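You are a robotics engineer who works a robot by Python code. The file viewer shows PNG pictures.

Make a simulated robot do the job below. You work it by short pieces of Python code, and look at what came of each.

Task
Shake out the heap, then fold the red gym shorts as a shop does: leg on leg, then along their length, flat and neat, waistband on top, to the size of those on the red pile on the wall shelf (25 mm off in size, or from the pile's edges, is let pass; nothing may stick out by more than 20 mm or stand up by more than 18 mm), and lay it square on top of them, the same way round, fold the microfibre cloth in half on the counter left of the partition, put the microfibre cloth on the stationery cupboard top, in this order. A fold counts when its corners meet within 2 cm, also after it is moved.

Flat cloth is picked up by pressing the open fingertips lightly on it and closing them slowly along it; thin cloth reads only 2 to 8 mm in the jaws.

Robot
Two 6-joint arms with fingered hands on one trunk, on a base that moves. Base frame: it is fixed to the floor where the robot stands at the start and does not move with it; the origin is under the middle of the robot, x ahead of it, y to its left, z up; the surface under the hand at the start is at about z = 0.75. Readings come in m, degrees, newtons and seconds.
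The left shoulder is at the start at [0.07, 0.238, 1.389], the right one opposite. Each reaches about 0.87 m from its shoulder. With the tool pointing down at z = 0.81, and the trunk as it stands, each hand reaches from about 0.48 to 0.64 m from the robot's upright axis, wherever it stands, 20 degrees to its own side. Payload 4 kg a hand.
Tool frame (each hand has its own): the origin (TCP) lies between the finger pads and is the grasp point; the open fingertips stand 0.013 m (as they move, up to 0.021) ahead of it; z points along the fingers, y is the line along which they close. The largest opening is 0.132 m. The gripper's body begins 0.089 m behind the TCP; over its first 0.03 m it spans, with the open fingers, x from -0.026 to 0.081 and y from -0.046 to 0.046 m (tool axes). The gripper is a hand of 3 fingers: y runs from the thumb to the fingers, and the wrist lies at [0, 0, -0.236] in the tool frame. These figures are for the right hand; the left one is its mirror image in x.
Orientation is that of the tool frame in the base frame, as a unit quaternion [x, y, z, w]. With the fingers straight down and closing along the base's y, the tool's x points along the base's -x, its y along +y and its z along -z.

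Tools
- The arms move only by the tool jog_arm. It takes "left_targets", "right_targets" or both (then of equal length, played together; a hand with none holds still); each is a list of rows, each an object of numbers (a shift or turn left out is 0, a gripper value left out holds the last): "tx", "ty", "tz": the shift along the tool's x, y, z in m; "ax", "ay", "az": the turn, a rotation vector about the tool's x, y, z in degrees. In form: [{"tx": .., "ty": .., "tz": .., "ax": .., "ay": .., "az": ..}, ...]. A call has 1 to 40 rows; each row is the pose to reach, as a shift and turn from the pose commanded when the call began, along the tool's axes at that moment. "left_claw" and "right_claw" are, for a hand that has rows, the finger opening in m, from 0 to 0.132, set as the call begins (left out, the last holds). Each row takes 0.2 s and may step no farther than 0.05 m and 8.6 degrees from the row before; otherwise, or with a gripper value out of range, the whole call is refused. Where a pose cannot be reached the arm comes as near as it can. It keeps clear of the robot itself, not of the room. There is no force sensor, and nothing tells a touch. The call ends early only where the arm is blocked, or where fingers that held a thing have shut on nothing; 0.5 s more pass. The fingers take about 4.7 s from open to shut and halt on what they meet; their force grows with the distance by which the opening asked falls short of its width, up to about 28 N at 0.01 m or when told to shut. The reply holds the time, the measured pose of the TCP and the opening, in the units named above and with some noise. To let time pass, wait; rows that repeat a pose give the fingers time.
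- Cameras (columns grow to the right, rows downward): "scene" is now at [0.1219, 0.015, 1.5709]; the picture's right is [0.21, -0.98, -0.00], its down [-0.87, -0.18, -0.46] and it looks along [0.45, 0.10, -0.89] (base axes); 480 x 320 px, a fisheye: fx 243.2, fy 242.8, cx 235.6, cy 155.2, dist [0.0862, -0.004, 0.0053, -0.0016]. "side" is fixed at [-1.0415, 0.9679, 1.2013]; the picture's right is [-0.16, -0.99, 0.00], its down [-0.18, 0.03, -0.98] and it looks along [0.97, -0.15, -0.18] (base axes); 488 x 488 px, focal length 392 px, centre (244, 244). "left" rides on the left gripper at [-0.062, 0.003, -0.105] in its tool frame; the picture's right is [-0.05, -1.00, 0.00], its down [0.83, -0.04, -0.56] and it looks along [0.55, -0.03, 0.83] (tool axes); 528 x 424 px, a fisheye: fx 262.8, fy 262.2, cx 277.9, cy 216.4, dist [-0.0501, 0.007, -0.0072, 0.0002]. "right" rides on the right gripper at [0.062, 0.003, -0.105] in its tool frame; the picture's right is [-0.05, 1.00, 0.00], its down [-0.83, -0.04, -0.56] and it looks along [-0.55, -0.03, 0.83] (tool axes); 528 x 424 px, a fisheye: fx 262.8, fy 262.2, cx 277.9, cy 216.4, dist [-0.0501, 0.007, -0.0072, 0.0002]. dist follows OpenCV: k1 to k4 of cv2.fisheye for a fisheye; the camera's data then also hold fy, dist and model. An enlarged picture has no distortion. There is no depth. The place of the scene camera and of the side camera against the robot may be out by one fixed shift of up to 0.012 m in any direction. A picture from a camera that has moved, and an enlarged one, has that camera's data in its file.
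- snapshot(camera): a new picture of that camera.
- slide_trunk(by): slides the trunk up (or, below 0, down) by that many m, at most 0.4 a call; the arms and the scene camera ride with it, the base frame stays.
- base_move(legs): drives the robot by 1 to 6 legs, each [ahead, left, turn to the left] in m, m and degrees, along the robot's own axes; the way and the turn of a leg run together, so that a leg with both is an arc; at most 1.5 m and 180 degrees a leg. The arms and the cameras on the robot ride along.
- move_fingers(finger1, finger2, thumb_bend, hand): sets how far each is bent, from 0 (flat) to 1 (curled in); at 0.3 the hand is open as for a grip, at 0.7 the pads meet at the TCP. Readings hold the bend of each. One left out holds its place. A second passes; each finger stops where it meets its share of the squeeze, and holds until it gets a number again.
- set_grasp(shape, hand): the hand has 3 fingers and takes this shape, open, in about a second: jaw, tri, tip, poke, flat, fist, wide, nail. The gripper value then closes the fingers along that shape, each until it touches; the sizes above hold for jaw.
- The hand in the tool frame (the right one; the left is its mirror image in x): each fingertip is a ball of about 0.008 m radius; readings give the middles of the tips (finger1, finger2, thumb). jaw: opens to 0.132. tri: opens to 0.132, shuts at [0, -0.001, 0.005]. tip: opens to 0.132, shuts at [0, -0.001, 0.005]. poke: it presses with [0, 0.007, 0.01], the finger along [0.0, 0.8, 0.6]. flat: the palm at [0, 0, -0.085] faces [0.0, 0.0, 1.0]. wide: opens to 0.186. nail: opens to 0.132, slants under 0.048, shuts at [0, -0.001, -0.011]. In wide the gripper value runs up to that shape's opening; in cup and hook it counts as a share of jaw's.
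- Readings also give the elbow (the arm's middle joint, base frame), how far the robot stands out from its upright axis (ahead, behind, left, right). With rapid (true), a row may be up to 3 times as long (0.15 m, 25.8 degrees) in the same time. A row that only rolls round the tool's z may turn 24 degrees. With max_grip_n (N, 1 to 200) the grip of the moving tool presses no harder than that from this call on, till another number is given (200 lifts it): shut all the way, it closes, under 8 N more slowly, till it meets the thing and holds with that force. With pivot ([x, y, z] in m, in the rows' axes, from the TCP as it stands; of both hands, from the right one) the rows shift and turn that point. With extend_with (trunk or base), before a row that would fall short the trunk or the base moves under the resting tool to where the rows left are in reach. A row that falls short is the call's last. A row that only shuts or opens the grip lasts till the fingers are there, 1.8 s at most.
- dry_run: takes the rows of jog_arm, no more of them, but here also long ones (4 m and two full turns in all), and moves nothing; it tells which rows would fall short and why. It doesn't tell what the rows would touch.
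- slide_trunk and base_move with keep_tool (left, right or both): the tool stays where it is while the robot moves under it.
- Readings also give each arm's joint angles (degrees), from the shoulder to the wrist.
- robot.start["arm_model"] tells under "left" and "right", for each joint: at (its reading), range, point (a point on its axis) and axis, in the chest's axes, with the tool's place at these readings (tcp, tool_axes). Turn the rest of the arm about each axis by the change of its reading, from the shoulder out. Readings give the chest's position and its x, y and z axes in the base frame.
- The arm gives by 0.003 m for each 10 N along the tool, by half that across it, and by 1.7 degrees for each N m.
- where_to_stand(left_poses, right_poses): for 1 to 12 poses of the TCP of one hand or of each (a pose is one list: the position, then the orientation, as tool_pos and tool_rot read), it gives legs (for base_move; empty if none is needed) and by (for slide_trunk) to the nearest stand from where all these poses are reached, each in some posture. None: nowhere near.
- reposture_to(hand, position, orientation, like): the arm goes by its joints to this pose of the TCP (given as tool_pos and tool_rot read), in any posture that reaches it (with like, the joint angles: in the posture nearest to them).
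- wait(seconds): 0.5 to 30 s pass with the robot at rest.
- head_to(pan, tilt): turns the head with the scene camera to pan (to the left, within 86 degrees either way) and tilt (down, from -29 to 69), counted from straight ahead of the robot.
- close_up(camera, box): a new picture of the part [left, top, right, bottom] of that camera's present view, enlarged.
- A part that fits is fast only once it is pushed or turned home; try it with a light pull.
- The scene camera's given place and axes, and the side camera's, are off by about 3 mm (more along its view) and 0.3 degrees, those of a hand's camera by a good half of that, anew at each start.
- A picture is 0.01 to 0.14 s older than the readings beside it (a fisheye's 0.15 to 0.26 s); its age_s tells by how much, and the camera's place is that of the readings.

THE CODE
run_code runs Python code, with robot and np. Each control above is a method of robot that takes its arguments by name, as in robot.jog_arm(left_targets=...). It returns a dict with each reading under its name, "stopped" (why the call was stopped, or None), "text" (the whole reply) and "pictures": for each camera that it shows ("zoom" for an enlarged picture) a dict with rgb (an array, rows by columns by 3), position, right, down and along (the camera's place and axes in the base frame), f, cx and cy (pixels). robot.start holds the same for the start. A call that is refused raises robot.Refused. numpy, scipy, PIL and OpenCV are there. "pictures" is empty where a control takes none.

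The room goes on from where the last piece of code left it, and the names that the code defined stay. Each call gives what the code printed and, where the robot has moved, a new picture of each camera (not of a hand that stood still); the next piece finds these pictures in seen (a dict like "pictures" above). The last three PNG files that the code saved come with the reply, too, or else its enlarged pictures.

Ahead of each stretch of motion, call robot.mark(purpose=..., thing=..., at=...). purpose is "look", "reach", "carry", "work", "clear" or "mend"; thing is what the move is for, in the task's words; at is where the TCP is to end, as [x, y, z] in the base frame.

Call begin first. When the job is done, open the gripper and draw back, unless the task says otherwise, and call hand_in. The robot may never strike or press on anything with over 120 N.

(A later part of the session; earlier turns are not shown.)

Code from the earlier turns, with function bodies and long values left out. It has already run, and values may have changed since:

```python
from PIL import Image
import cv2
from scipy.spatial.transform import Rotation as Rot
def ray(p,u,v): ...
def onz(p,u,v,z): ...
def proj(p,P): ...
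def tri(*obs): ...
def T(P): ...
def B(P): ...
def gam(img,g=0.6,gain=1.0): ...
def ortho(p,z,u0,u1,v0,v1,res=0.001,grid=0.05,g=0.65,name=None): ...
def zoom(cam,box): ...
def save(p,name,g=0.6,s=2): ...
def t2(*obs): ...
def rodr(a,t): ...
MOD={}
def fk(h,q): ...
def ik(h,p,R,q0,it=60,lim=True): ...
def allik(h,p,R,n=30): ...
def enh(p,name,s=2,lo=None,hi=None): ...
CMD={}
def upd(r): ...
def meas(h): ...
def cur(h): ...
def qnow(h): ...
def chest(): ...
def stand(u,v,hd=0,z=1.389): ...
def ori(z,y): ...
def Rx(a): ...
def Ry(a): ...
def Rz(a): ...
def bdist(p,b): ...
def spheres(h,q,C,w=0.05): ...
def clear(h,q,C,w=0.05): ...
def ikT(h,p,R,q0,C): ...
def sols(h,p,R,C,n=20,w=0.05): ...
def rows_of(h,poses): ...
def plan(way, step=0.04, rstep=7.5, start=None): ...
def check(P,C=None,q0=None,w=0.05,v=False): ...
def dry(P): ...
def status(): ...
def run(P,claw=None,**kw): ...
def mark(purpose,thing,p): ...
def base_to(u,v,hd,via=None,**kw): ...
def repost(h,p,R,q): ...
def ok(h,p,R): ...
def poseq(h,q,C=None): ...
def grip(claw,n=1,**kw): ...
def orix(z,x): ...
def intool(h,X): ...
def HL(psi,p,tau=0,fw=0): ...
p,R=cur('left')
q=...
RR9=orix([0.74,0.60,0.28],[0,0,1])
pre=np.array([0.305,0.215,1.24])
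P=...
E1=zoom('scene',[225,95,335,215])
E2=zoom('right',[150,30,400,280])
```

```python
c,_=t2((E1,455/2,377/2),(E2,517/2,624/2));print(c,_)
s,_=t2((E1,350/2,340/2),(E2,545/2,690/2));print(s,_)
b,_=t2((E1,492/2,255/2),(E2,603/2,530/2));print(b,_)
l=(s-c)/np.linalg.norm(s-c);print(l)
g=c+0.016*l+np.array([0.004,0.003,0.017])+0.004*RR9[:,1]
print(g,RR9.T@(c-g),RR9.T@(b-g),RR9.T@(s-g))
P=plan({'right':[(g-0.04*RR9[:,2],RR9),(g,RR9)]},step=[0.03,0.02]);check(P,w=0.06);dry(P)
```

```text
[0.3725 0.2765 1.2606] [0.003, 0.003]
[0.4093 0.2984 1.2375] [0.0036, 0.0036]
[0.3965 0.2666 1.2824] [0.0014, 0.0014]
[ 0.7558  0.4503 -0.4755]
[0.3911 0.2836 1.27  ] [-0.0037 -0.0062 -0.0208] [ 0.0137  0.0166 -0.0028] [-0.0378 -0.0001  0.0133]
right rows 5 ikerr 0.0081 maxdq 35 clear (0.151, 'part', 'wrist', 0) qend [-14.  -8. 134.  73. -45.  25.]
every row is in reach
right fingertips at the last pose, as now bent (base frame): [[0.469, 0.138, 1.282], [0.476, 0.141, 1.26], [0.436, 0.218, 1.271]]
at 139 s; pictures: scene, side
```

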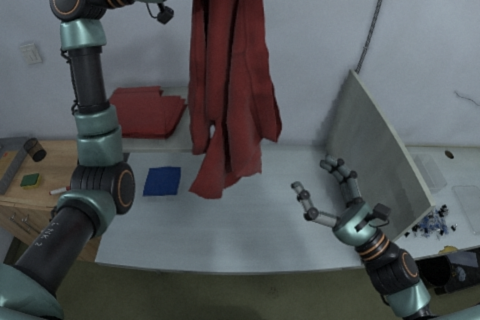

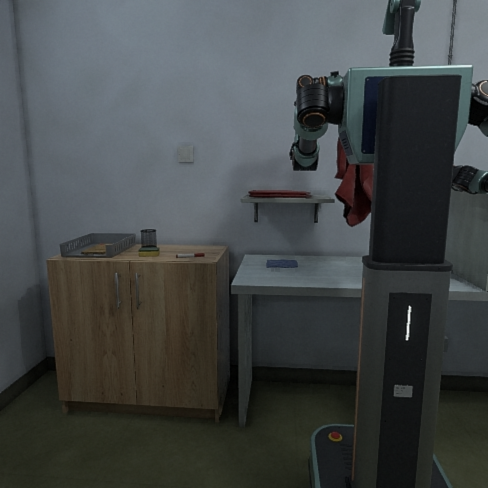

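```python
RR10=orix([0.68,0.68,0.28],[0,0,1])
g=g+0.006*RR10[:,2]
P=plan({'right':[(g-0.045*RR10[:,2],RR10),(g,RR10)]},step=[0.02,0.015]);check(P,w=0.06)
mark('reach','red gym shorts',g)
run(P,claw={'right':0.06});status()
E3=zoom('scene',[235,95,335,195]);save(E3,'a.png',g=0.45)
E4=zoom('right',[150,70,400,320]);save(E4,'b.png',g=0.45)
```

```text
right rows 7 ikerr 0.0002 maxdq 25 clear (0.135, 'part', 'wrist', 3) qend [-10.  -3. 131.  78. -45.  28.]
left p [0.4205 0.3661 1.5596] z [ 0.04 -0.99  0.12] y [-0.91 -0.09 -0.42] w 0.0 q [  59.     0.7   99.3   91.6  -82.5 -136.8] ('err', array([ 0.0005,  0.0011, -0.0004]))
right p [0.3959 0.2878 1.2712] z [0.68 0.68 0.27] y [ 0.7  -0.71  0.  ] w 0.06 q [-10.3  -3.  131.9  77.7 -45.3  28.7] ('err', array([ 0.0007,  0.0001, -0.0005]))
chest [-0.092  0.356  1.389] hd 0.3 t 140.7
at 141 s; pictures: scene, right, side, a.png, b.png
```

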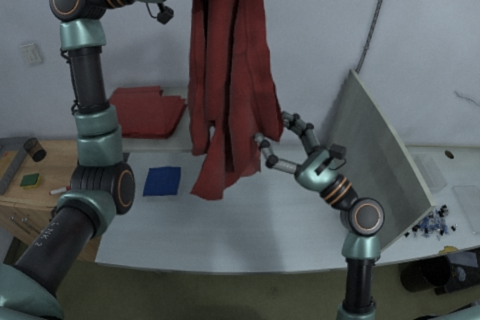

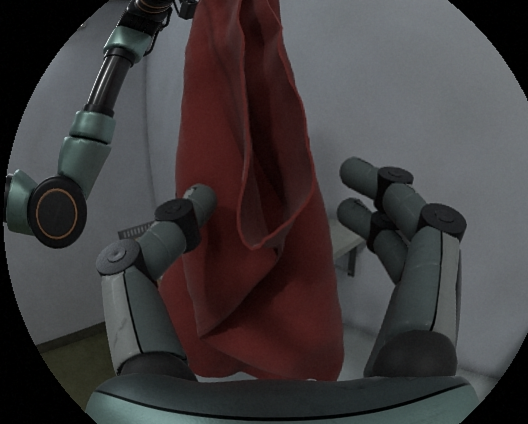

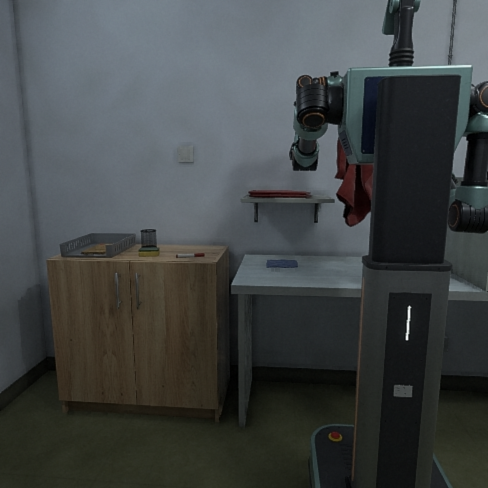

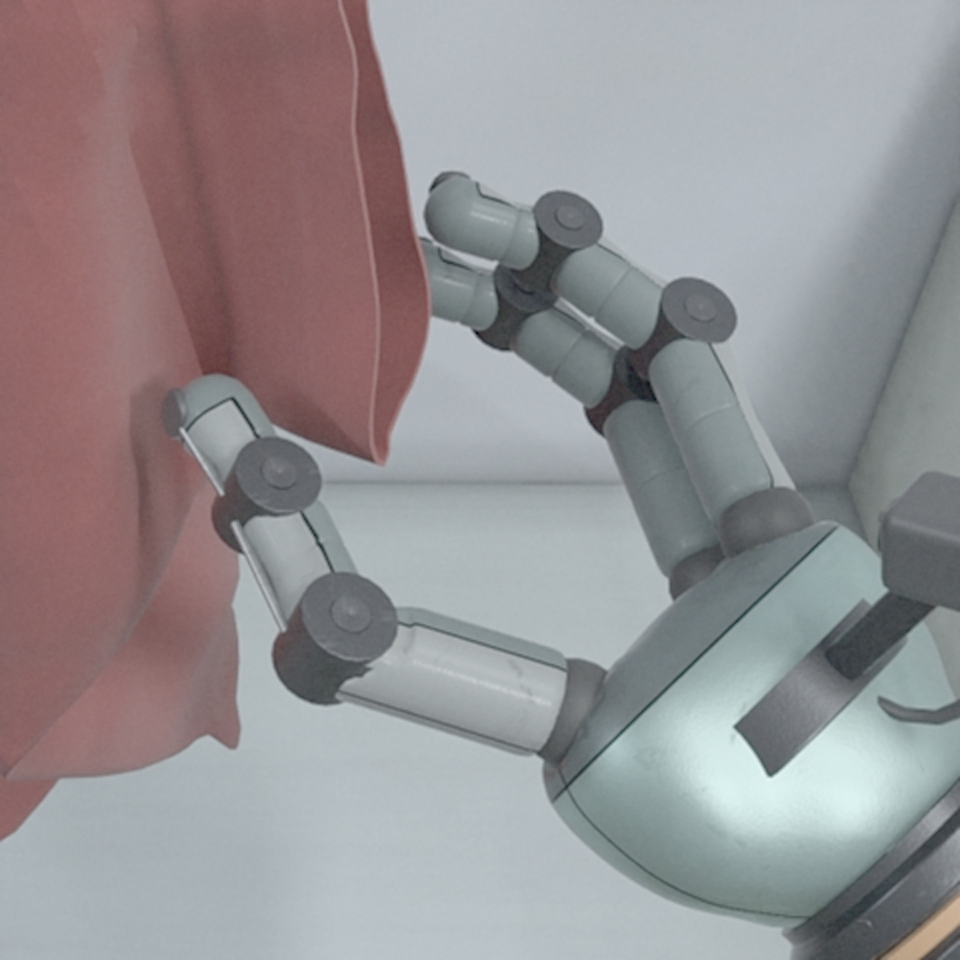

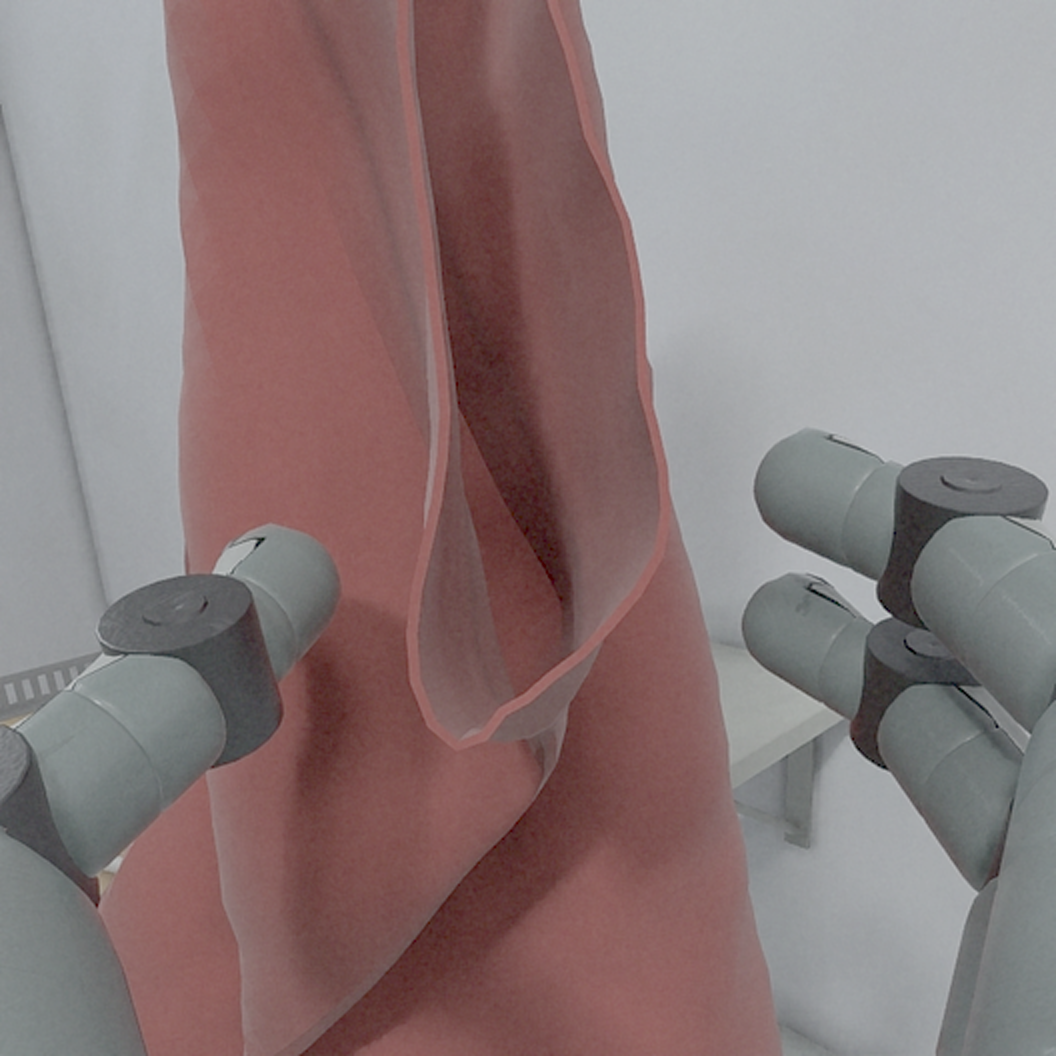

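```python
grip({'right':0.0});status()
pL,RLc=cur('left');pR,RRc=cur('right')
def hangR(beta,th=43): 
    t=np.radians(th);return Ry(-beta)@orix([0,np.sin(t),-np.cos(t)],[0,1,1])
def hangL(beta,th=80): 
    t=np.radians(th);return Ry(-beta)@orix([0,-np.sin(t),-np.cos(t)],[0,1,-1])
print(np.round(hangL(0),2),np.round(RLc@Rz(-205),2))
def slerp(A,Bm,t): return A@Rot.from_rotvec(Rot.from_matrix(A.T@Bm).as_rotvec()*t).as_matrix()
RRf=hangR(35);RLf=hangL(35,70)
way={'left':[([0.42,0.40,1.50],RLc@Rz(-100)),([0.41,0.45,1.42],RLc@Rz(-195)),([0.40,0.48,1.36],RLf)],
     'right':[([0.40,0.25,1.30],slerp(RRc,RRf,0.35)),([0.40,0.21,1.34],slerp(RRc,RRf,0.7)),([0.40,0.18,1.36],RRf)]}
P=plan(way,rstep=8);check(P,w=0);dry(P)
print([round(np.linalg.norm(a[0]-b[0]),3) for a,b in zip(P['left'],P['right'])][::3])
save(zoom('right',[150,70,400,320]),'b.png',g=0.45)
```

```text
left p [0.4208 0.3663 1.5595] z [ 0.04 -0.99  0.12] y [-0.91 -0.09 -0.41] w 0.0 q [  59.1    0.7   99.2   91.6  -82.5 -136.8] ('err', array([ 0.0008,  0.0013, -0.0005]))
right p [0.396  0.2878 1.2712] z [0.68 0.68 0.27] y [ 0.7  -0.71  0.  ] w 0.0 q [-10.3  -2.9 131.9  77.8 -45.3  28.7] ('err', array([ 0.0008,  0.0002, -0.0005]))
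chest [-0.092  0.357  1.389] hd 0.3 t 146.3
[[ 0.    1.    0.  ]
 [ 0.17  0.   -0.98]
 [-0.98  0.   -0.17]] [[ 0.01  1.    0.04]
 [-0.12  0.04 -0.99]
 [-0.99  0.    0.12]]
left rows 30 ikerr 0.0001 maxdq 7 clear (0.241, 'shelf', 'fore', 16) qend [ 36.  29. 114.  98. -87.  24.]
right rows 30 ikerr 0.0000 maxdq 7 clear (0.041, 'part', 'upper', 29) qend [  44.   35.  122.   84. -102.   39.]
arm-arm 0.214
left hand would fall short: row 24, 25, 26, 27, 28 (row 24: joint 6 at its end (1 is at the shoulder); short by 0.004 m and 153.0 degrees; another posture of the arm reaches the last pose; with extend_with the robot looks for a place from which the rows are in reach)
left fingertips at the last pose, as now bent (base frame): [[0.5, 0.359, 1.368], [0.519, 0.359, 1.352], [0.505, 0.363, 1.357]]
right fingertips at the last pose, as now bent (base frame): [[0.439, 0.086, 1.366], [0.443, 0.068, 1.351], [0.429, 0.079, 1.351]]
[np.float64(0.295), np.float64(0.281), np.float64(0.268), np.float64(0.258), np.float64(0.251), np.float64(0.243), np.float64(0.241), np.float64(0.244), np.float64(0.253), np.float64(0.278)]
at 146 s; pictures: scene, right, side, b.png
```

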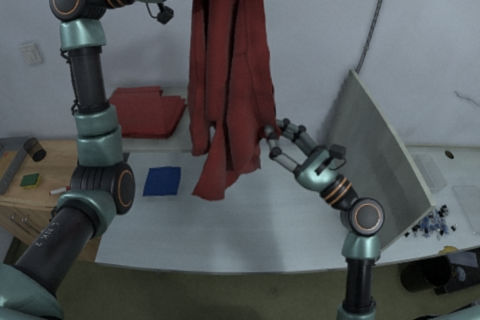

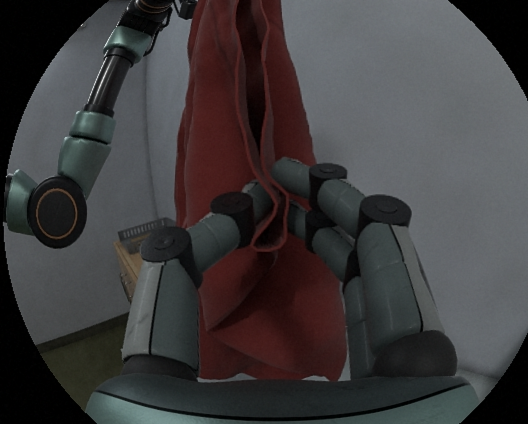

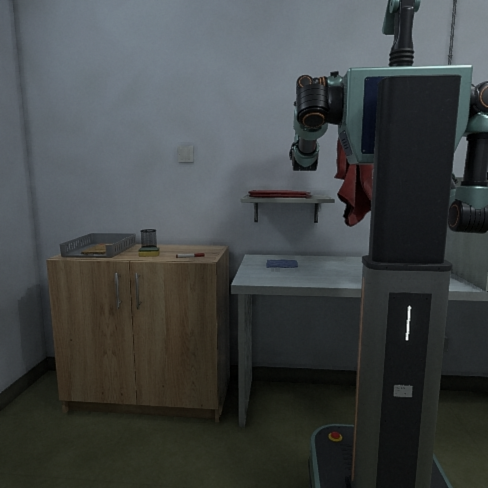

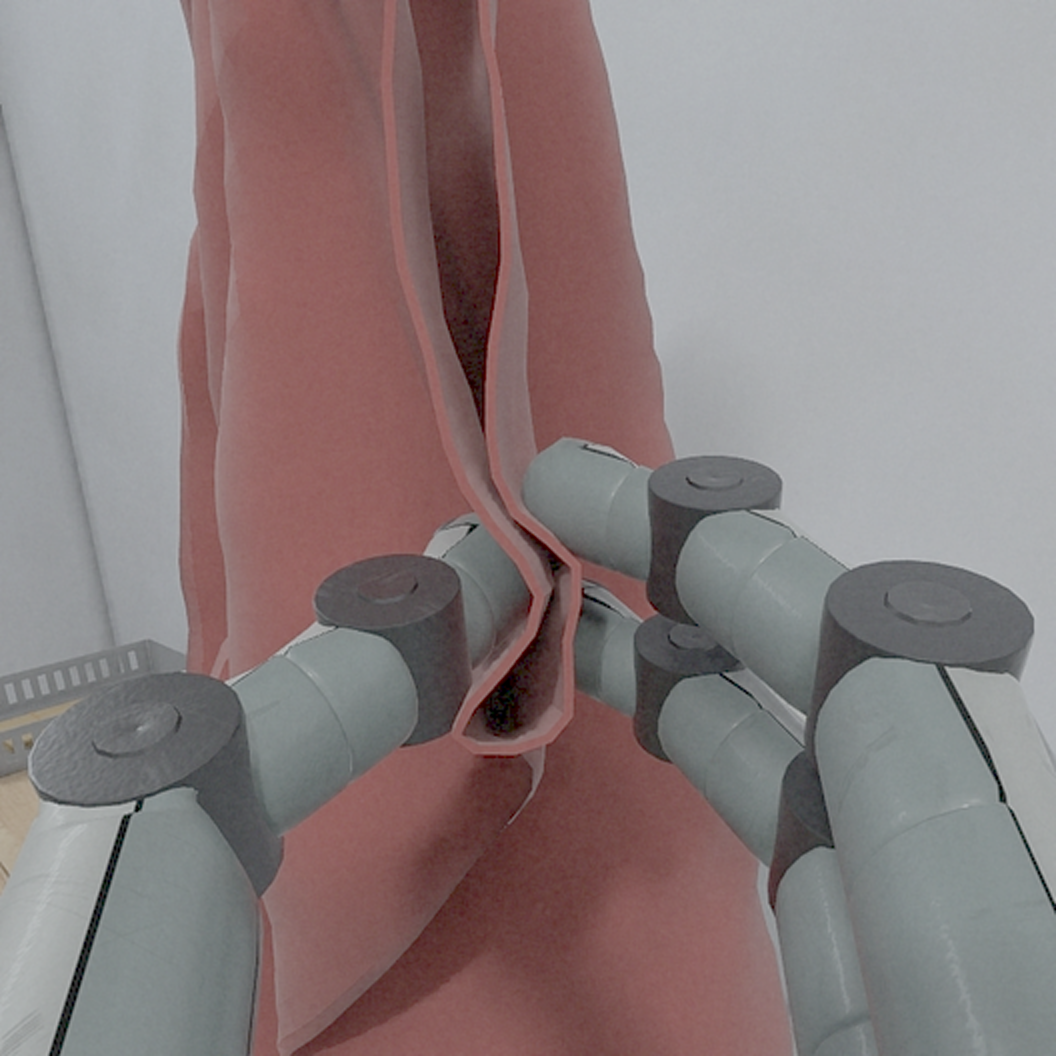

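```python
def run(P,claw=None,**kw):
    n=len(next(iter(P.values())));s=0
    while s<n:
        e=min(n,s+40)
        for h in P:
            R0_=cur(h)[1]
            for i in range(s,e):
                if np.degrees(Rot.from_matrix(R0_.T@P[h][i][1]).magnitude())>165: e=i;break
        a={h+'_targets':rows_of(h,P[h][s:e]) for h in P}
        for h,wd in (claw or {}).items():a[h+'_claw']=wd
        r=upd(robot.jog_arm(**a,**kw))
        if r['stopped']:
            print('STOPPED',r['stopped'],r['text'][:500])
            for h in P:CMD.pop(h,None)
            return r
        for h in P:CMD[h]=P[h][e-1]
        s=e
    return r
RRf=hangR(50,35);RLf=hangL(50,60)
way={'left':[([0.42,0.40,1.49],RLc@Rz(-100)),([0.41,0.46,1.39],RLc@Rz(-195)),([0.40,0.505,1.29],RLf)],
     'right':[([0.40,0.25,1.28],slerp(RRc,RRf,0.35)),([0.40,0.215,1.29],slerp(RRc,RRf,0.7)),([0.40,0.195,1.29],RRf)]}
P=plan(way,rstep=8);check(P,w=0)
```

```text
left rows 32 ikerr 0.0001 maxdq 7 clear (0.226, 'shelf', 'tip', 31) qend [ 19.  41. 123.  94. -70.   7.]
right rows 32 ikerr 0.0002 maxdq 4 clear (0.075, 'part', 'fore', 31) qend [ 24.  35. 138.  63. -88.  30.]
arm-arm 0.225
at 146 s; pictures: none, as the robot has not moved
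```

```python
mark('work','red gym shorts',[0.40,0.505,1.29])
run(P);upd(robot.wait(seconds=1));status()
enh(zoom('scene',[100,60,380,300]),'a.png')
```

```text
left p [0.4004 0.5058 1.2899] z [ 0.38 -0.87 -0.32] y [0.64 0.   0.77] w 0.0 q [ 18.8  41.6 123.2  94.9 -69.2   6.4] ('err', array([ 0.0004,  0.0008, -0.0001]))
right p [0.4005 0.1955 1.2897] z [ 0.63  0.57 -0.53] y [ 0.64 -0.    0.77] w 0.0 q [ 23.4  35.8 138.5  63.1 -87.1  30.2] ('err', array([ 0.0005,  0.0005, -0.0003]))
chest [-0.093  0.357  1.389] hd 0.3 t 155.0
at 155 s; pictures: scene, right, left, side, a.png
```

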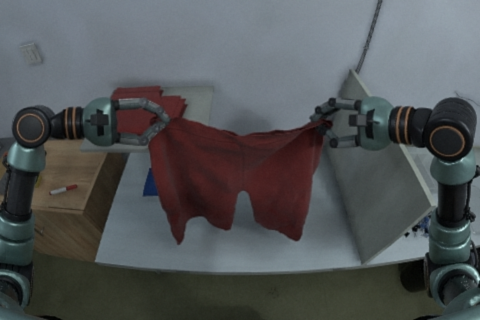

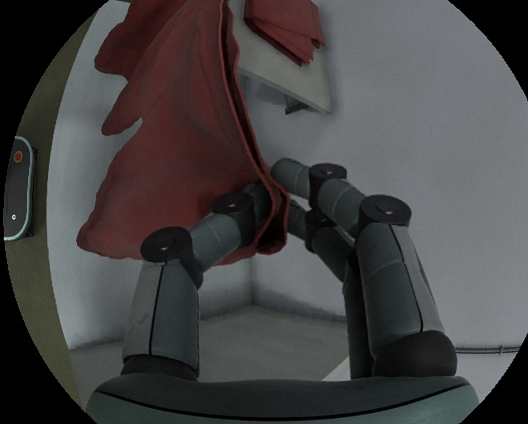

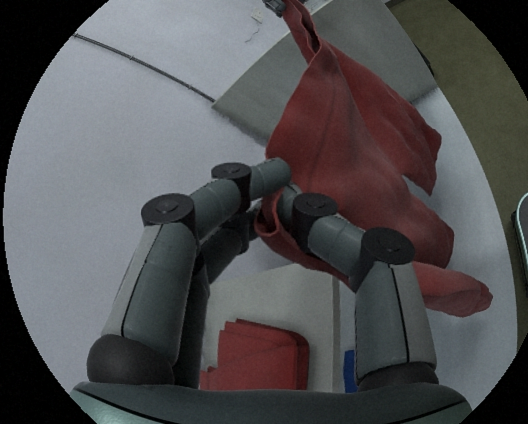

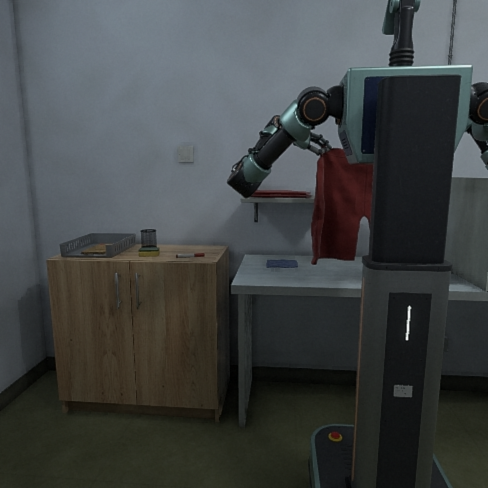

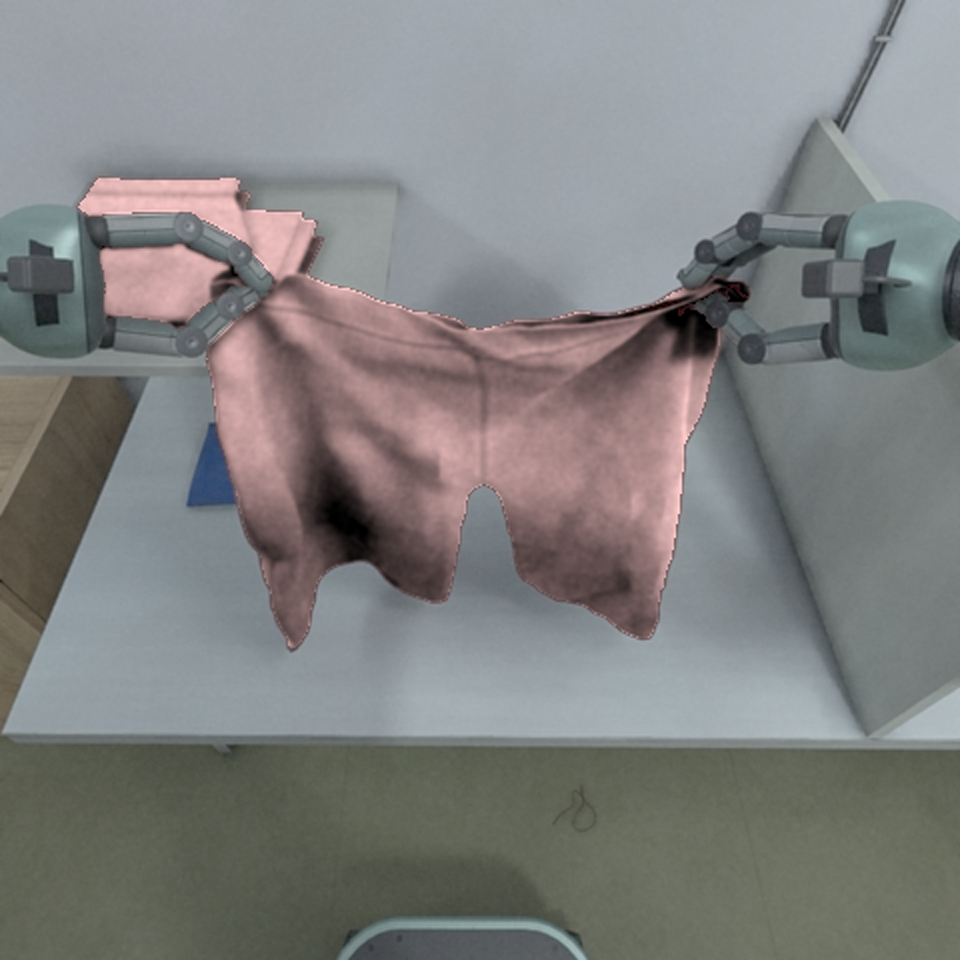

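```python
F0=zoom('scene',[140,100,340,260]);FL=robot.snapshot(camera='left')['pictures']['left'];FR=robot.snapshot(camera='right')['pictures']['right'];FS=robot.snapshot(camera='scene')['pictures']['scene']
print('L hem',t2((FS,178,245),(FL,490,297)),'R hem',t2((FS,298,240),(FR,79,243)),'R inner',t2((FS,256,223),(FR,102,132)),'crotch',t2((FS,243,190),(FR,142,119)))
def chain(rows,start,L=0.45,n=16,T=3.0,drag=0.0,mu=0.6,lag=0.12,kb=0.02):
    dt=0.002;ds=L/(n-1);X=np.array([[start[0],start[1]-i*ds] for i in range(n)]);Xo=X.copy()
    pts=np.array([start]+rows,float);ts=np.arange(len(pts))*0.2;h=np.array(start,float);h1=h.copy();H=[]
    for k in range(int(T/dt)):
        t=k*dt;a=np.array([np.interp(t,ts,pts[:,0]),np.interp(t,ts,pts[:,1])]);h1+=(a-h1)*dt/(lag/2);h+=(h1-h)*dt/(lag/2)
        v=(X-Xo)/dt;tg=np.gradient(X,axis=0);tg/=np.linalg.norm(tg,axis=1)[:,None];nr=np.stack([-tg[:,1],tg[:,0]],1);vn=(v*nr).sum(1)
        acc=np.array([0,-9.81])-drag*(vn*abs(vn))[:,None]*nr-0.3*v
        Xo=X.copy();X=X+v*dt+acc*dt*dt
        for it in range(12):
            X[0]=h
            for par in(0,1):
                i=np.arange(par,n-1,2);d=X[i+1]-X[i];l=np.linalg.norm(d,axis=1)[:,None];c=d*(1-ds/l)*0.5;X[i]+=c;X[i+1]-=c
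        X[1:-1]+=kb*0.1*(0.5*(X[2:]+X[:-2])-X[1:-1]);X[0]=h
        m=(X[:,1]<0.755)&(X[:,0]>0.264)&(X[:,1]>0.73);pen=0.755-X[m,1];X[m,1]=0.755
        dx=X[m,0]-Xo[m,0];X[m,0]-=np.sign(dx)*np.minimum(abs(dx),mu*pen)
        X[:,0]=np.minimum(X[:,0],0.86)
        if k%50==0:H.append(X.copy())
    return H
def drawH(H,im,ox=0):
    f=lambda p:(int(ox+(p[0]+0.05)*500),int((1.4-p[1])*500))
    cv2.line(im,f((0.264,0.75)),f((0.865,0.75)),(0,0,0),2);cv2.rectangle(im,f((0.52,1.085)),f((0.865,1.06)),(0,0,0),-1)
    for i,X in enumerate(H):
        c=tuple(int(x) for x in cv2.applyColorMap(np.uint8([[min(255,i*14)]]),cv2.COLORMAP_JET)[0,0])
        cv2.polylines(im,[np.array([f(p) for p in X])],False,c,1)
im=np.full((720,1000,3),255,np.uint8)
A=[(0.30,1.27),(0.43,1.25),(0.47,1.16),(0.44,1.02),(0.39,0.89),(0.34,0.82)]
A2=[(0.32,1.26),(0.46,1.22),(0.46,1.10),(0.42,0.96),(0.38,0.85),(0.34,0.81)]
for j,(rows,dr) in enumerate(((A,0),(A,2.5),(A2,0),(A2,2.5))):
    H=chain(rows,(0.18,1.28),drag=dr,T=2.2);sub=np.full((360,500,3),255,np.uint8);drawH(H,sub);im[(j//2)*360:(j//2+1)*360,(j%2)*500:(j%2+1)*500]=sub;print(H[-1][-1],max(x[-1,0] for x in H))
Image.fromarray(im).save('a.png')
```

```text
L hem (array([0.3248, 0.5423, 0.8463]), [0.0019, 0.0019]) R hem (array([0.3402, 0.1598, 0.8535]), [0.001, 0.001]) R inner (array([0.3492, 0.3134, 0.9943]), [0.0157, 0.0157]) crotch (array([0.4167, 0.3388, 1.0296]), [0.0015, 0.0015])
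[0.4641 0.755 ] 0.4741237535089566
[0.391 0.755] 0.3917533281252515
[0.4375 0.755 ] 0.4374926618020914
[0.3521 0.755 ] 0.35350323644126186
at 158 s; pictures: a.png
```

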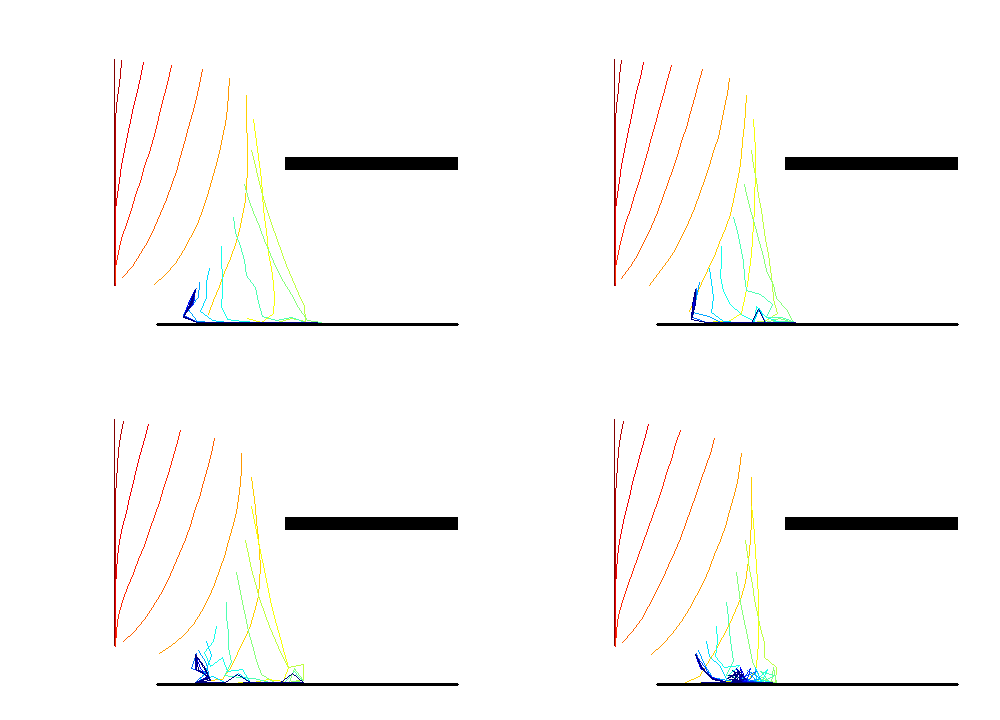

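```python
mark('work','red gym shorts',[0.42,0.40,1.30])
base_to(-0.07,0.30,0);status()
RRs=hangR(50,10);RLs=hangL(50,38)
P=plan({'left':[([0.46,0.40,1.29],RLs)],'right':[([0.46,0.078,1.29],RRs)]},step=0.03,rstep=6)
q=check(P,w=0);dry(P)
```

```text
left p [0.4297 0.4418 1.2898] z [ 0.37 -0.87 -0.32] y [ 0.64 -0.01  0.76] w 0.0 q [ 19.   41.5 123.2  94.7 -69.5   6.6] 
right p [0.4275 0.1312 1.2888] z [ 0.63  0.57 -0.53] y [ 0.64 -0.01  0.76] w 0.0 q [ 23.4  35.9 138.5  63.2 -87.1  30.3] 
chest [-0.065  0.296  1.389] hd -0.1 t 159.5
left rows 5 ikerr 0.0001 maxdq 12 clear (0.204, 'shelf', 'tip', 4) qend [  29.    6.  132.   45. -103.   16.]
right rows 5 ikerr 0.0139 maxdq 10 clear (0.031, 'part', 'fore', 1) qend [  32.   11.  138.   23. -115.   14.]
arm-arm 0.252
every row is in reach
left fingertips at the last pose, as now bent (base frame): [[0.54, 0.263, 1.294], [0.558, 0.277, 1.285], [0.544, 0.273, 1.286]]
right fingertips at the last pose, as now bent (base frame): [[0.474, -0.026, 1.292], [0.471, -0.049, 1.288], [0.463, -0.035, 1.282]]
at 160 s; pictures: scene, right, left, side
```

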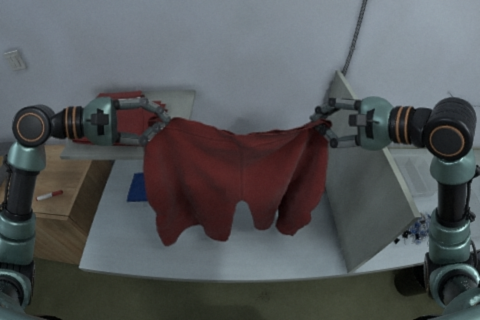

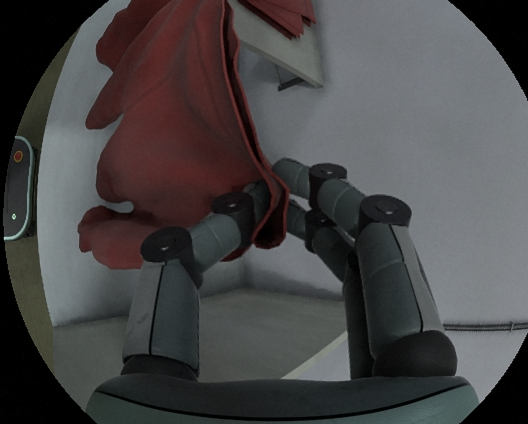

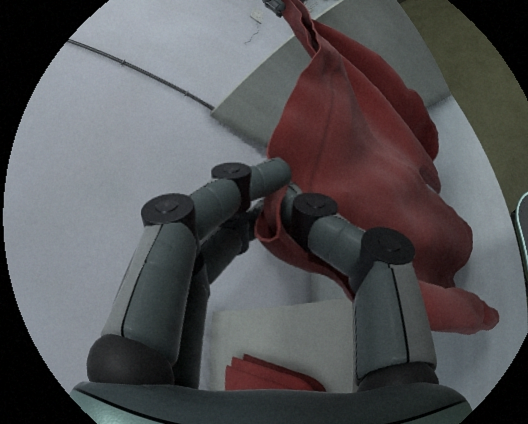

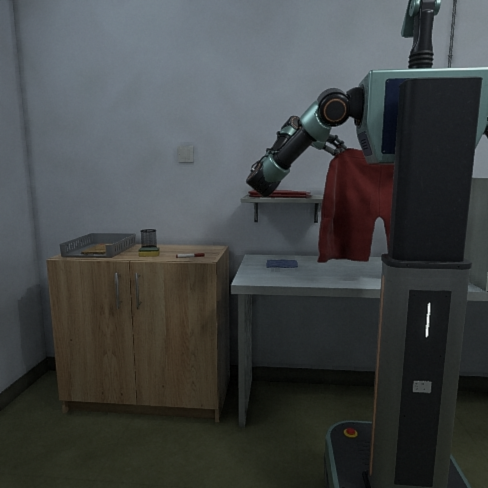

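```python
c,A=chest();Cu=(c+[0,0,0.1],A)
q0={h:ikT(h,*cur(h),qnow(h),Cu)[0] for h in MOD};print(q0,[clear(h,q0[h],Cu,0) for h in MOD])
for b in(50,35):
    RRs=hangR(b,12);RLs=hangL(b,38)
    P=plan({'left':[([0.50,0.40,1.27],RLs),([0.72,0.39,1.23],hangL(50,38))],'right':[([0.50,0.078,1.27],RRs),([0.72,0.068,1.23],hangR(50,12))]},step=0.03,rstep=6)
    q=check(P,C=Cu,q0=q0,w=0)
```

```text
{'left': array([  6.6806,  35.3225, 118.1302,  91.4796, -66.8328,  -9.3093]), 'right': array([  4.5735,  32.2266, 136.1234,  55.1365, -74.0865,  17.024 ])} [(0.212, 'shelf', 'tip'), (0.11, 'part', 'fore')]
left rows 12 ikerr 0.0001 maxdq 13 clear (0.126, 'wall', 'tip', 11) qend [ 49.   0.  55.  44. -63. -24.]
right rows 12 ikerr 0.0000 maxdq 9 clear (0.082, 'part', 'fore', 5) qend [ 44.   5.  71.  19. -65.  -8.]
arm-arm 0.257
left rows 13 ikerr 0.0001 maxdq 11 clear (0.126, 'wall', 'tip', 12) qend [ 49.   0.  55.  44. -63. -24.]
right rows 13 ikerr 0.0000 maxdq 10 clear (0.08, 'part', 'fore', 2) qend [ 44.   5.  71.  19. -65.  -8.]
arm-arm 0.257
at 160 s; pictures: none, as the robot has not moved
```

```python
mark('work','red gym shorts',[0.50,0.40,1.28])
upd(robot.slide_trunk(by=0.095,keep_tool='both'));CMD.clear()
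RRs=hangR(38,12);RLs=hangL(38,38)
pl=np.array([0.48,0.405,1.28]);pr=np.array([0.48,0.083,1.28])
P=plan({'left':[(pl,RLs)],'right':[(pr,RRs)]},step=0.025,rstep=6)
check(P,w=0);run(P);status()
sh=[(0.0,0,0.07),(0.04,0,-0.03),(-0.02,0,0.08),(0.04,0,-0.03),(-0.01,0,0.07),(0.02,0,-0.02),(0.02,0,0)]
PS={'left':[(pl+np.array(d),RLs) for d in sh],'right':[(pr+np.array(d),RRs) for d in sh]}
check(PS,w=0)
print(robot.dry_run(left_targets=rows_of('left',PS['left']),right_targets=rows_of('right',PS['right']))['text'][:300])
```

```text
left rows 5 ikerr 0.0000 maxdq 10 clear (0.19, 'shelf', 'tip', 4) qend [ 22.   4. 120.  43. -99.  10.]
right rows 5 ikerr 0.0000 maxdq 9 clear (0.083, 'part', 'fore', 2) qend [  24.   10.  127.   23. -110.   11.]
arm-arm 0.257
left p [0.4802 0.4034 1.2809] z [ 0.49 -0.61 -0.62] y [0.79 0.   0.62] w 0.0 q [  21.5    3.8  121.2   42.3 -100.    10.7] ('err', array([ 0.0002, -0.0016,  0.0009]))
right p [0.4805 0.0828 1.2809] z [ 0.6   0.21 -0.77] y [0.79 0.   0.61] w 0.0 q [  23.6   10.2  127.3   23.4 -110.5   11.2] ('err', array([ 0.0005, -0.0002,  0.0009]))
chest [-0.065  0.299  1.483] hd -0.1 t 163.1
left rows 7 ikerr 0.0001 maxdq 17 clear (0.156, 'shelf', 'tip', 1) qend [ 24.   4. 116.  42. -98.   9.]
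right rows 7 ikerr 0.0656 maxdq 13 clear (0.064, 'part', 'upper', 2) qend [  26.    9.  123.   22. -108.    9.]
arm-arm 0.254
right hand would fall short: row 1, 3, 4, 5 (row 1: joint 5 at its end (1 is at the shoulder); short by 0.036 m and 0.0 degrees; another posture of the arm reaches the last pose; with extend_with the robot looks for a place from which the rows are in reach)
left fingertips at the last pose, as now b
at 163 s; pictures: scene, right, left, side
```

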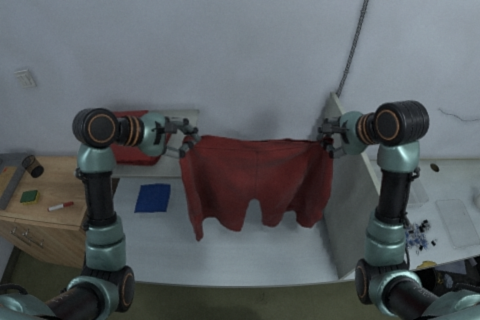

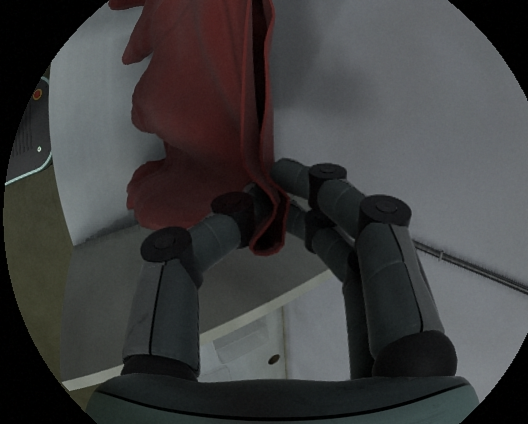

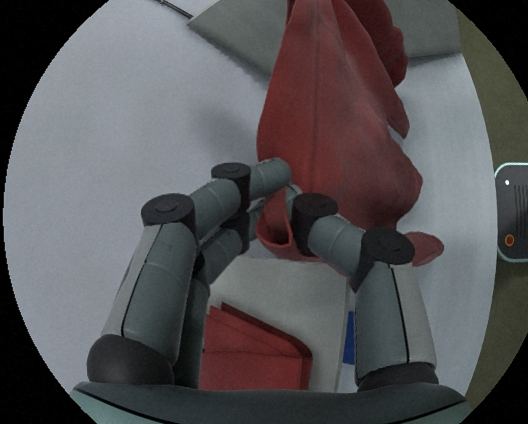

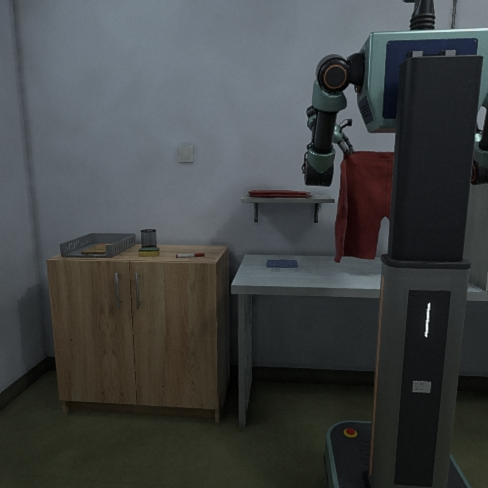

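```python
pl=np.array([0.48,0.402,1.28]);pr=np.array([0.48,0.085,1.28])
sh=[((0.02,0,0.07),58),((0.02,0,-0.03),42),((0.0,0,0.08),62),((0.03,0,-0.03),42),((0.0,0,0.07),60),((0.02,0,-0.02),42),((0.02,0,-0.01),42)]
PS={'left':[(pl+np.array(d),hangL(b,38)) for d,b in sh],'right':[(pr+np.array(d),hangR(b,12)) for d,b in sh]}
check(PS,w=0)
t=robot.dry_run(left_targets=rows_of('left',PS['left']),right_targets=rows_of('right',PS['right']))['text'];print(t[:200])
if t.startswith('every'):
    mark('work','red gym shorts',PS['left'][-1][0])
    run(PS,rapid=True);upd(robot.wait(seconds=1.5));status()
    enh(zoom('scene',[150,110,360,270]),'a.png')
```

```text
left rows 7 ikerr 0.0002 maxdq 17 clear (0.157, 'shelf', 'tip', 3) qend [ 20.   3. 118.  41. -94.   5.]
right rows 7 ikerr 0.0002 maxdq 17 clear (0.09, 'part', 'fore', 3) qend [  21.    9.  125.   20. -102.    8.]
arm-arm 0.252
every row is in reach
left fingertips at the last pose, as now bent (base frame): [[0.58, 0.251, 1.275], [0.596, 0.265, 1.264], [0.583, 0.261, 1.267]]
right fingertips at the last pose, as now bent (b
left p [0.4996 0.4019 1.2711] z [ 0.53 -0.61 -0.59] y [0.74 0.   0.67] w 0.0 q [ 20.4   3.2 118.3  41.  -94.2   5.3] ('err', array([-0.0004, -0.0001,  0.0011]))
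right p [0.5003 0.0849 1.2712] z [ 0.66  0.21 -0.73] y [0.74 0.   0.67] w 0.0 q [  21.2    8.8  125.5   20.7 -102.7    8.1] ('err', array([ 0.0003, -0.0001,  0.0012]))
chest [-0.066  0.299  1.483] hd -0.1 t 169.4
at 169 s; pictures: scene, right, left, side, a.png
```

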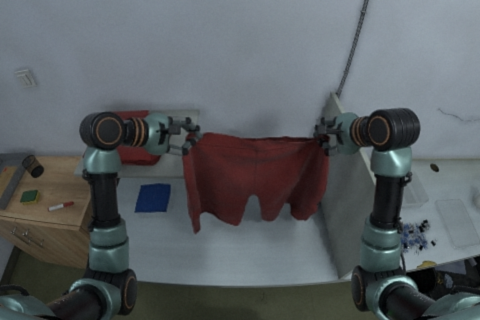

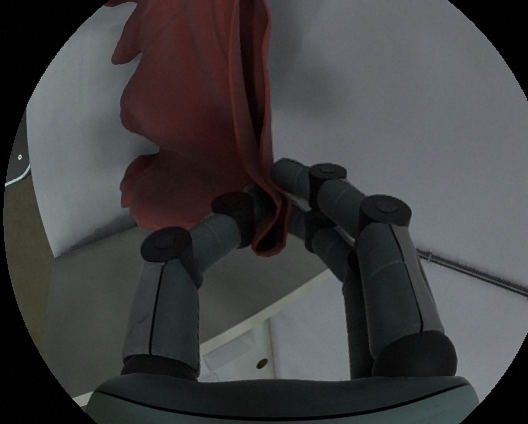

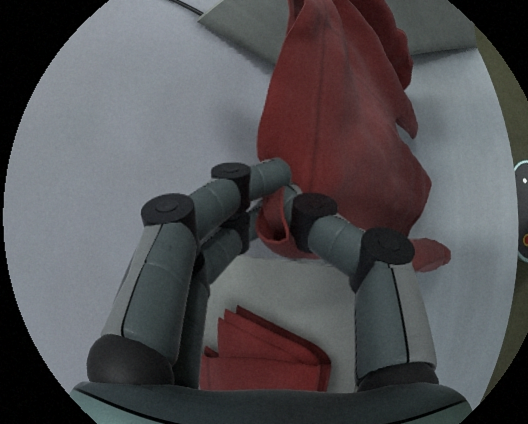

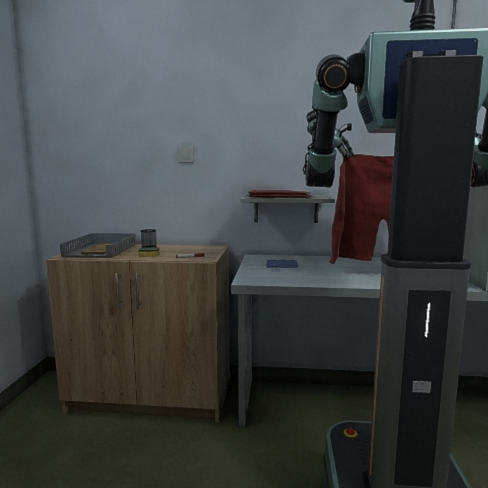

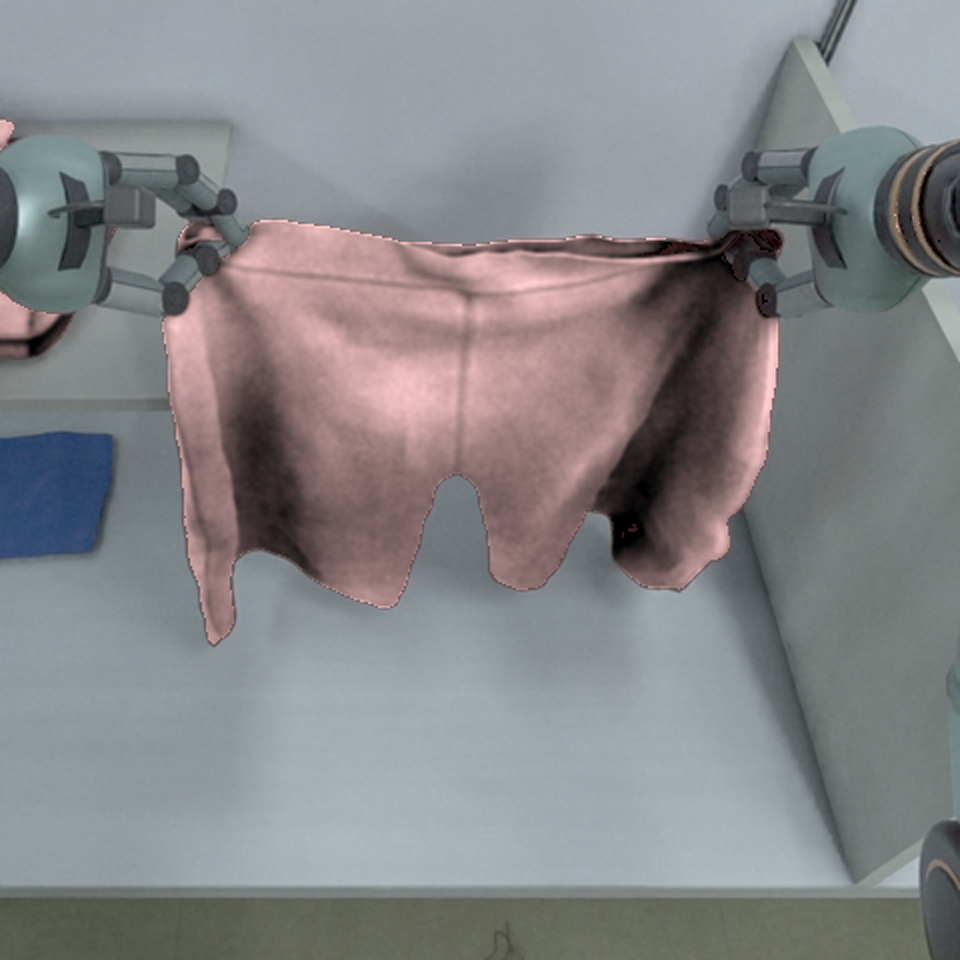

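```python
wp=[(0.62,1.25,0.222,48,30,8),(0.775,1.235,0.218,55,28,6),(0.77,1.19,0.218,55,28,6),(0.66,1.135,0.222,55,28,6),(0.55,1.05,0.232,55,28,6),(0.44,0.95,0.25,58,32,10),(0.34,0.86,0.268,62,36,14),(0.275,0.80,0.275,66,40,18)]
way={'left':[([u,vc+0.159,z],hangL(b,tl)) for u,z,vc,b,tl,tr in wp],'right':[([u,vc-0.159,z],hangR(b,tr)) for u,z,vc,b,tl,tr in wp]}
P=plan(way,step=[0.04,0.035,0.025,0.035,0.035,0.035,0.035,0.03]);check(P,w=0);dry(P)
```

```text
left rows 31 ikerr 0.0001 maxdq 16 clear (0.014, 'shelf', 'palm', 17) qend [  -9.    5.   37.  127.  -55. -137.]
right rows 31 ikerr 0.0002 maxdq 31 clear (0.071, 'wall', 'tip', 8) qend [ -20.    2.   53.  149.  -37. -153.]
arm-arm 0.220
every row is in reach
left fingertips at the last pose, as now bent (base frame): [[0.37, 0.339, 0.804], [0.39, 0.351, 0.799], [0.376, 0.348, 0.797]]
right fingertips at the last pose, as now bent (base frame): [[0.303, 0.054, 0.805], [0.304, 0.03, 0.801], [0.297, 0.043, 0.792]]
at 172 s; pictures: scene, side
```

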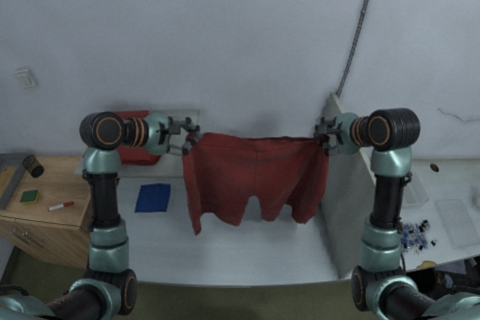

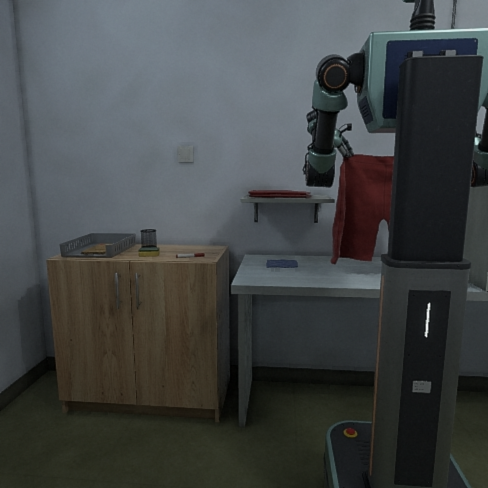

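```python
wp=[(0.62,1.25,0.215,48,28,8),(0.775,1.235,0.208,55,26,4),(0.77,1.19,0.208,55,26,4),(0.66,1.145,0.208,52,26,4),(0.55,1.08,0.21,48,26,4),(0.47,1.01,0.225,46,28,7),(0.43,0.96,0.25,46,32,12)]
way={'left':[([u,vc+0.159,z],hangL(b,tl)) for u,z,vc,b,tl,tr in wp],'right':[([u,vc-0.159,z],hangR(b,tr)) for u,z,vc,b,tl,tr in wp]}
P=plan(way,step=[0.04,0.035,0.025,0.035,0.035,0.035,0.035]);check(P,w=0);dry(P)
```

```text
left rows 25 ikerr 0.0281 maxdq 16 clear (0.025, 'shelf', 'finger', 17) qend [-10.  -0.  94.  45. -48. -34.]
right rows 25 ikerr 0.0001 maxdq 12 clear (0.065, 'part', 'wrist', 21) qend [-14.   4. 102.  21. -42. -12.]
arm-arm 0.212
left hand would fall short: row 17, 18, 19, 20, 21, 22, 23, 24, 25 (row 17: the arm would meet the robot's body; short by 0.011 m and 0.0 degrees; another posture of the arm reaches the last pose; with extend_with the robot looks for a place from which the rows are in reach)
left fingertips at the last pose, as now bent (base frame): [[0.516, 0.275, 0.964], [0.532, 0.291, 0.955], [0.518, 0.286, 0.957]]
right fingertips at the last pose, as now bent (base frame): [[0.448, -0.01, 0.963], [0.446, -0.033, 0.958], [0.438, -0.019, 0.952]]
at 175 s; pictures: scene, side
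```

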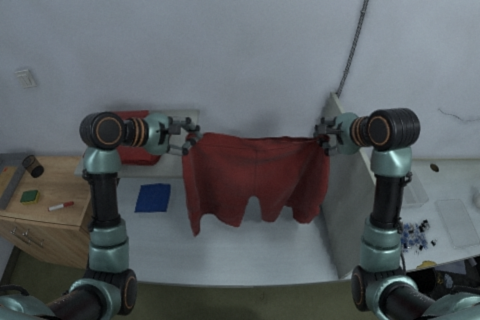

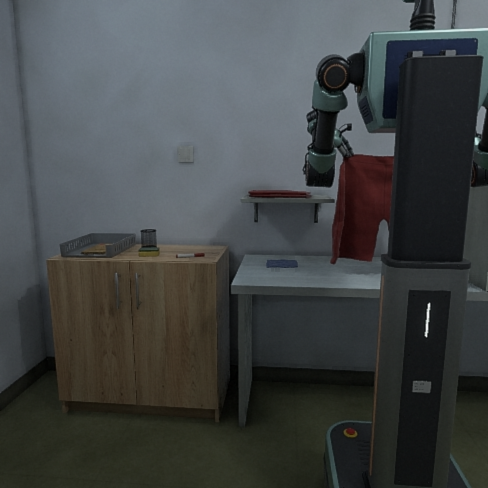

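```python
for z1,z2,tl,b in((1.10,1.03,33,46),(1.11,1.04,33,42),(1.10,1.03,34,38),(1.09,1.02,33,36)):
    wp=[(0.62,1.25,0.215,48,30,8),(0.78,1.235,0.208,55,28,4),(0.775,1.19,0.208,55,28,4),(0.66,1.155,0.206,50,30,4),(0.545,z1,0.205,b,tl,3),(0.47,z2,0.212,b,tl,5),(0.42,0.95,0.25,46,33,12)]
    way={'left':[([u,vc+0.159,z],hangL(b,tl)) for u,z,vc,b,tl,tr in wp],'right':[([u,vc-0.159,z],hangR(b,tr)) for u,z,vc,b,tl,tr in wp]}
    P=plan(way,step=[0.04,0.035,0.025,0.035,0.035,0.035,0.035]);check(P,w=0)
```

```text
left rows 25 ikerr 0.0001 maxdq 18 clear (0.048, 'shelf', 'finger', 20) qend [-11.   0.  93.  48. -47. -37.]
right rows 25 ikerr 0.0001 maxdq 13 clear (0.061, 'part', 'wrist', 21) qend [-16.   4. 101.  22. -40. -13.]
arm-arm 0.216
left rows 26 ikerr 0.0001 maxdq 18 clear (0.05, 'shelf', 'finger', 20) qend [-11.   0.  93.  48. -47. -37.]
right rows 26 ikerr 0.0001 maxdq 13 clear (0.063, 'part', 'wrist', 22) qend [-16.   4. 101.  22. -40. -13.]
arm-arm 0.216
left rows 25 ikerr 0.0001 maxdq 18 clear (0.045, 'shelf', 'finger', 20) qend [-11.   0.  93.  48. -47. -37.]
right rows 25 ikerr 0.0001 maxdq 13 clear (0.064, 'part', 'wrist', 22) qend [-16.   4. 101.  22. -40. -13.]
arm-arm 0.216
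left rows 25 ikerr 0.0001 maxdq 18 clear (0.042, 'shelf', 'finger', 20) qend [-11.   0.  93.  48. -47. -37.]
right rows 25 ikerr 0.0001 maxdq 13 clear (0.064, 'part', 'wrist', 22) qend [-16.   4. 101.  22. -40. -13.]
arm-arm 0.216
at 175 s; pictures: none, as the robot has not moved
```

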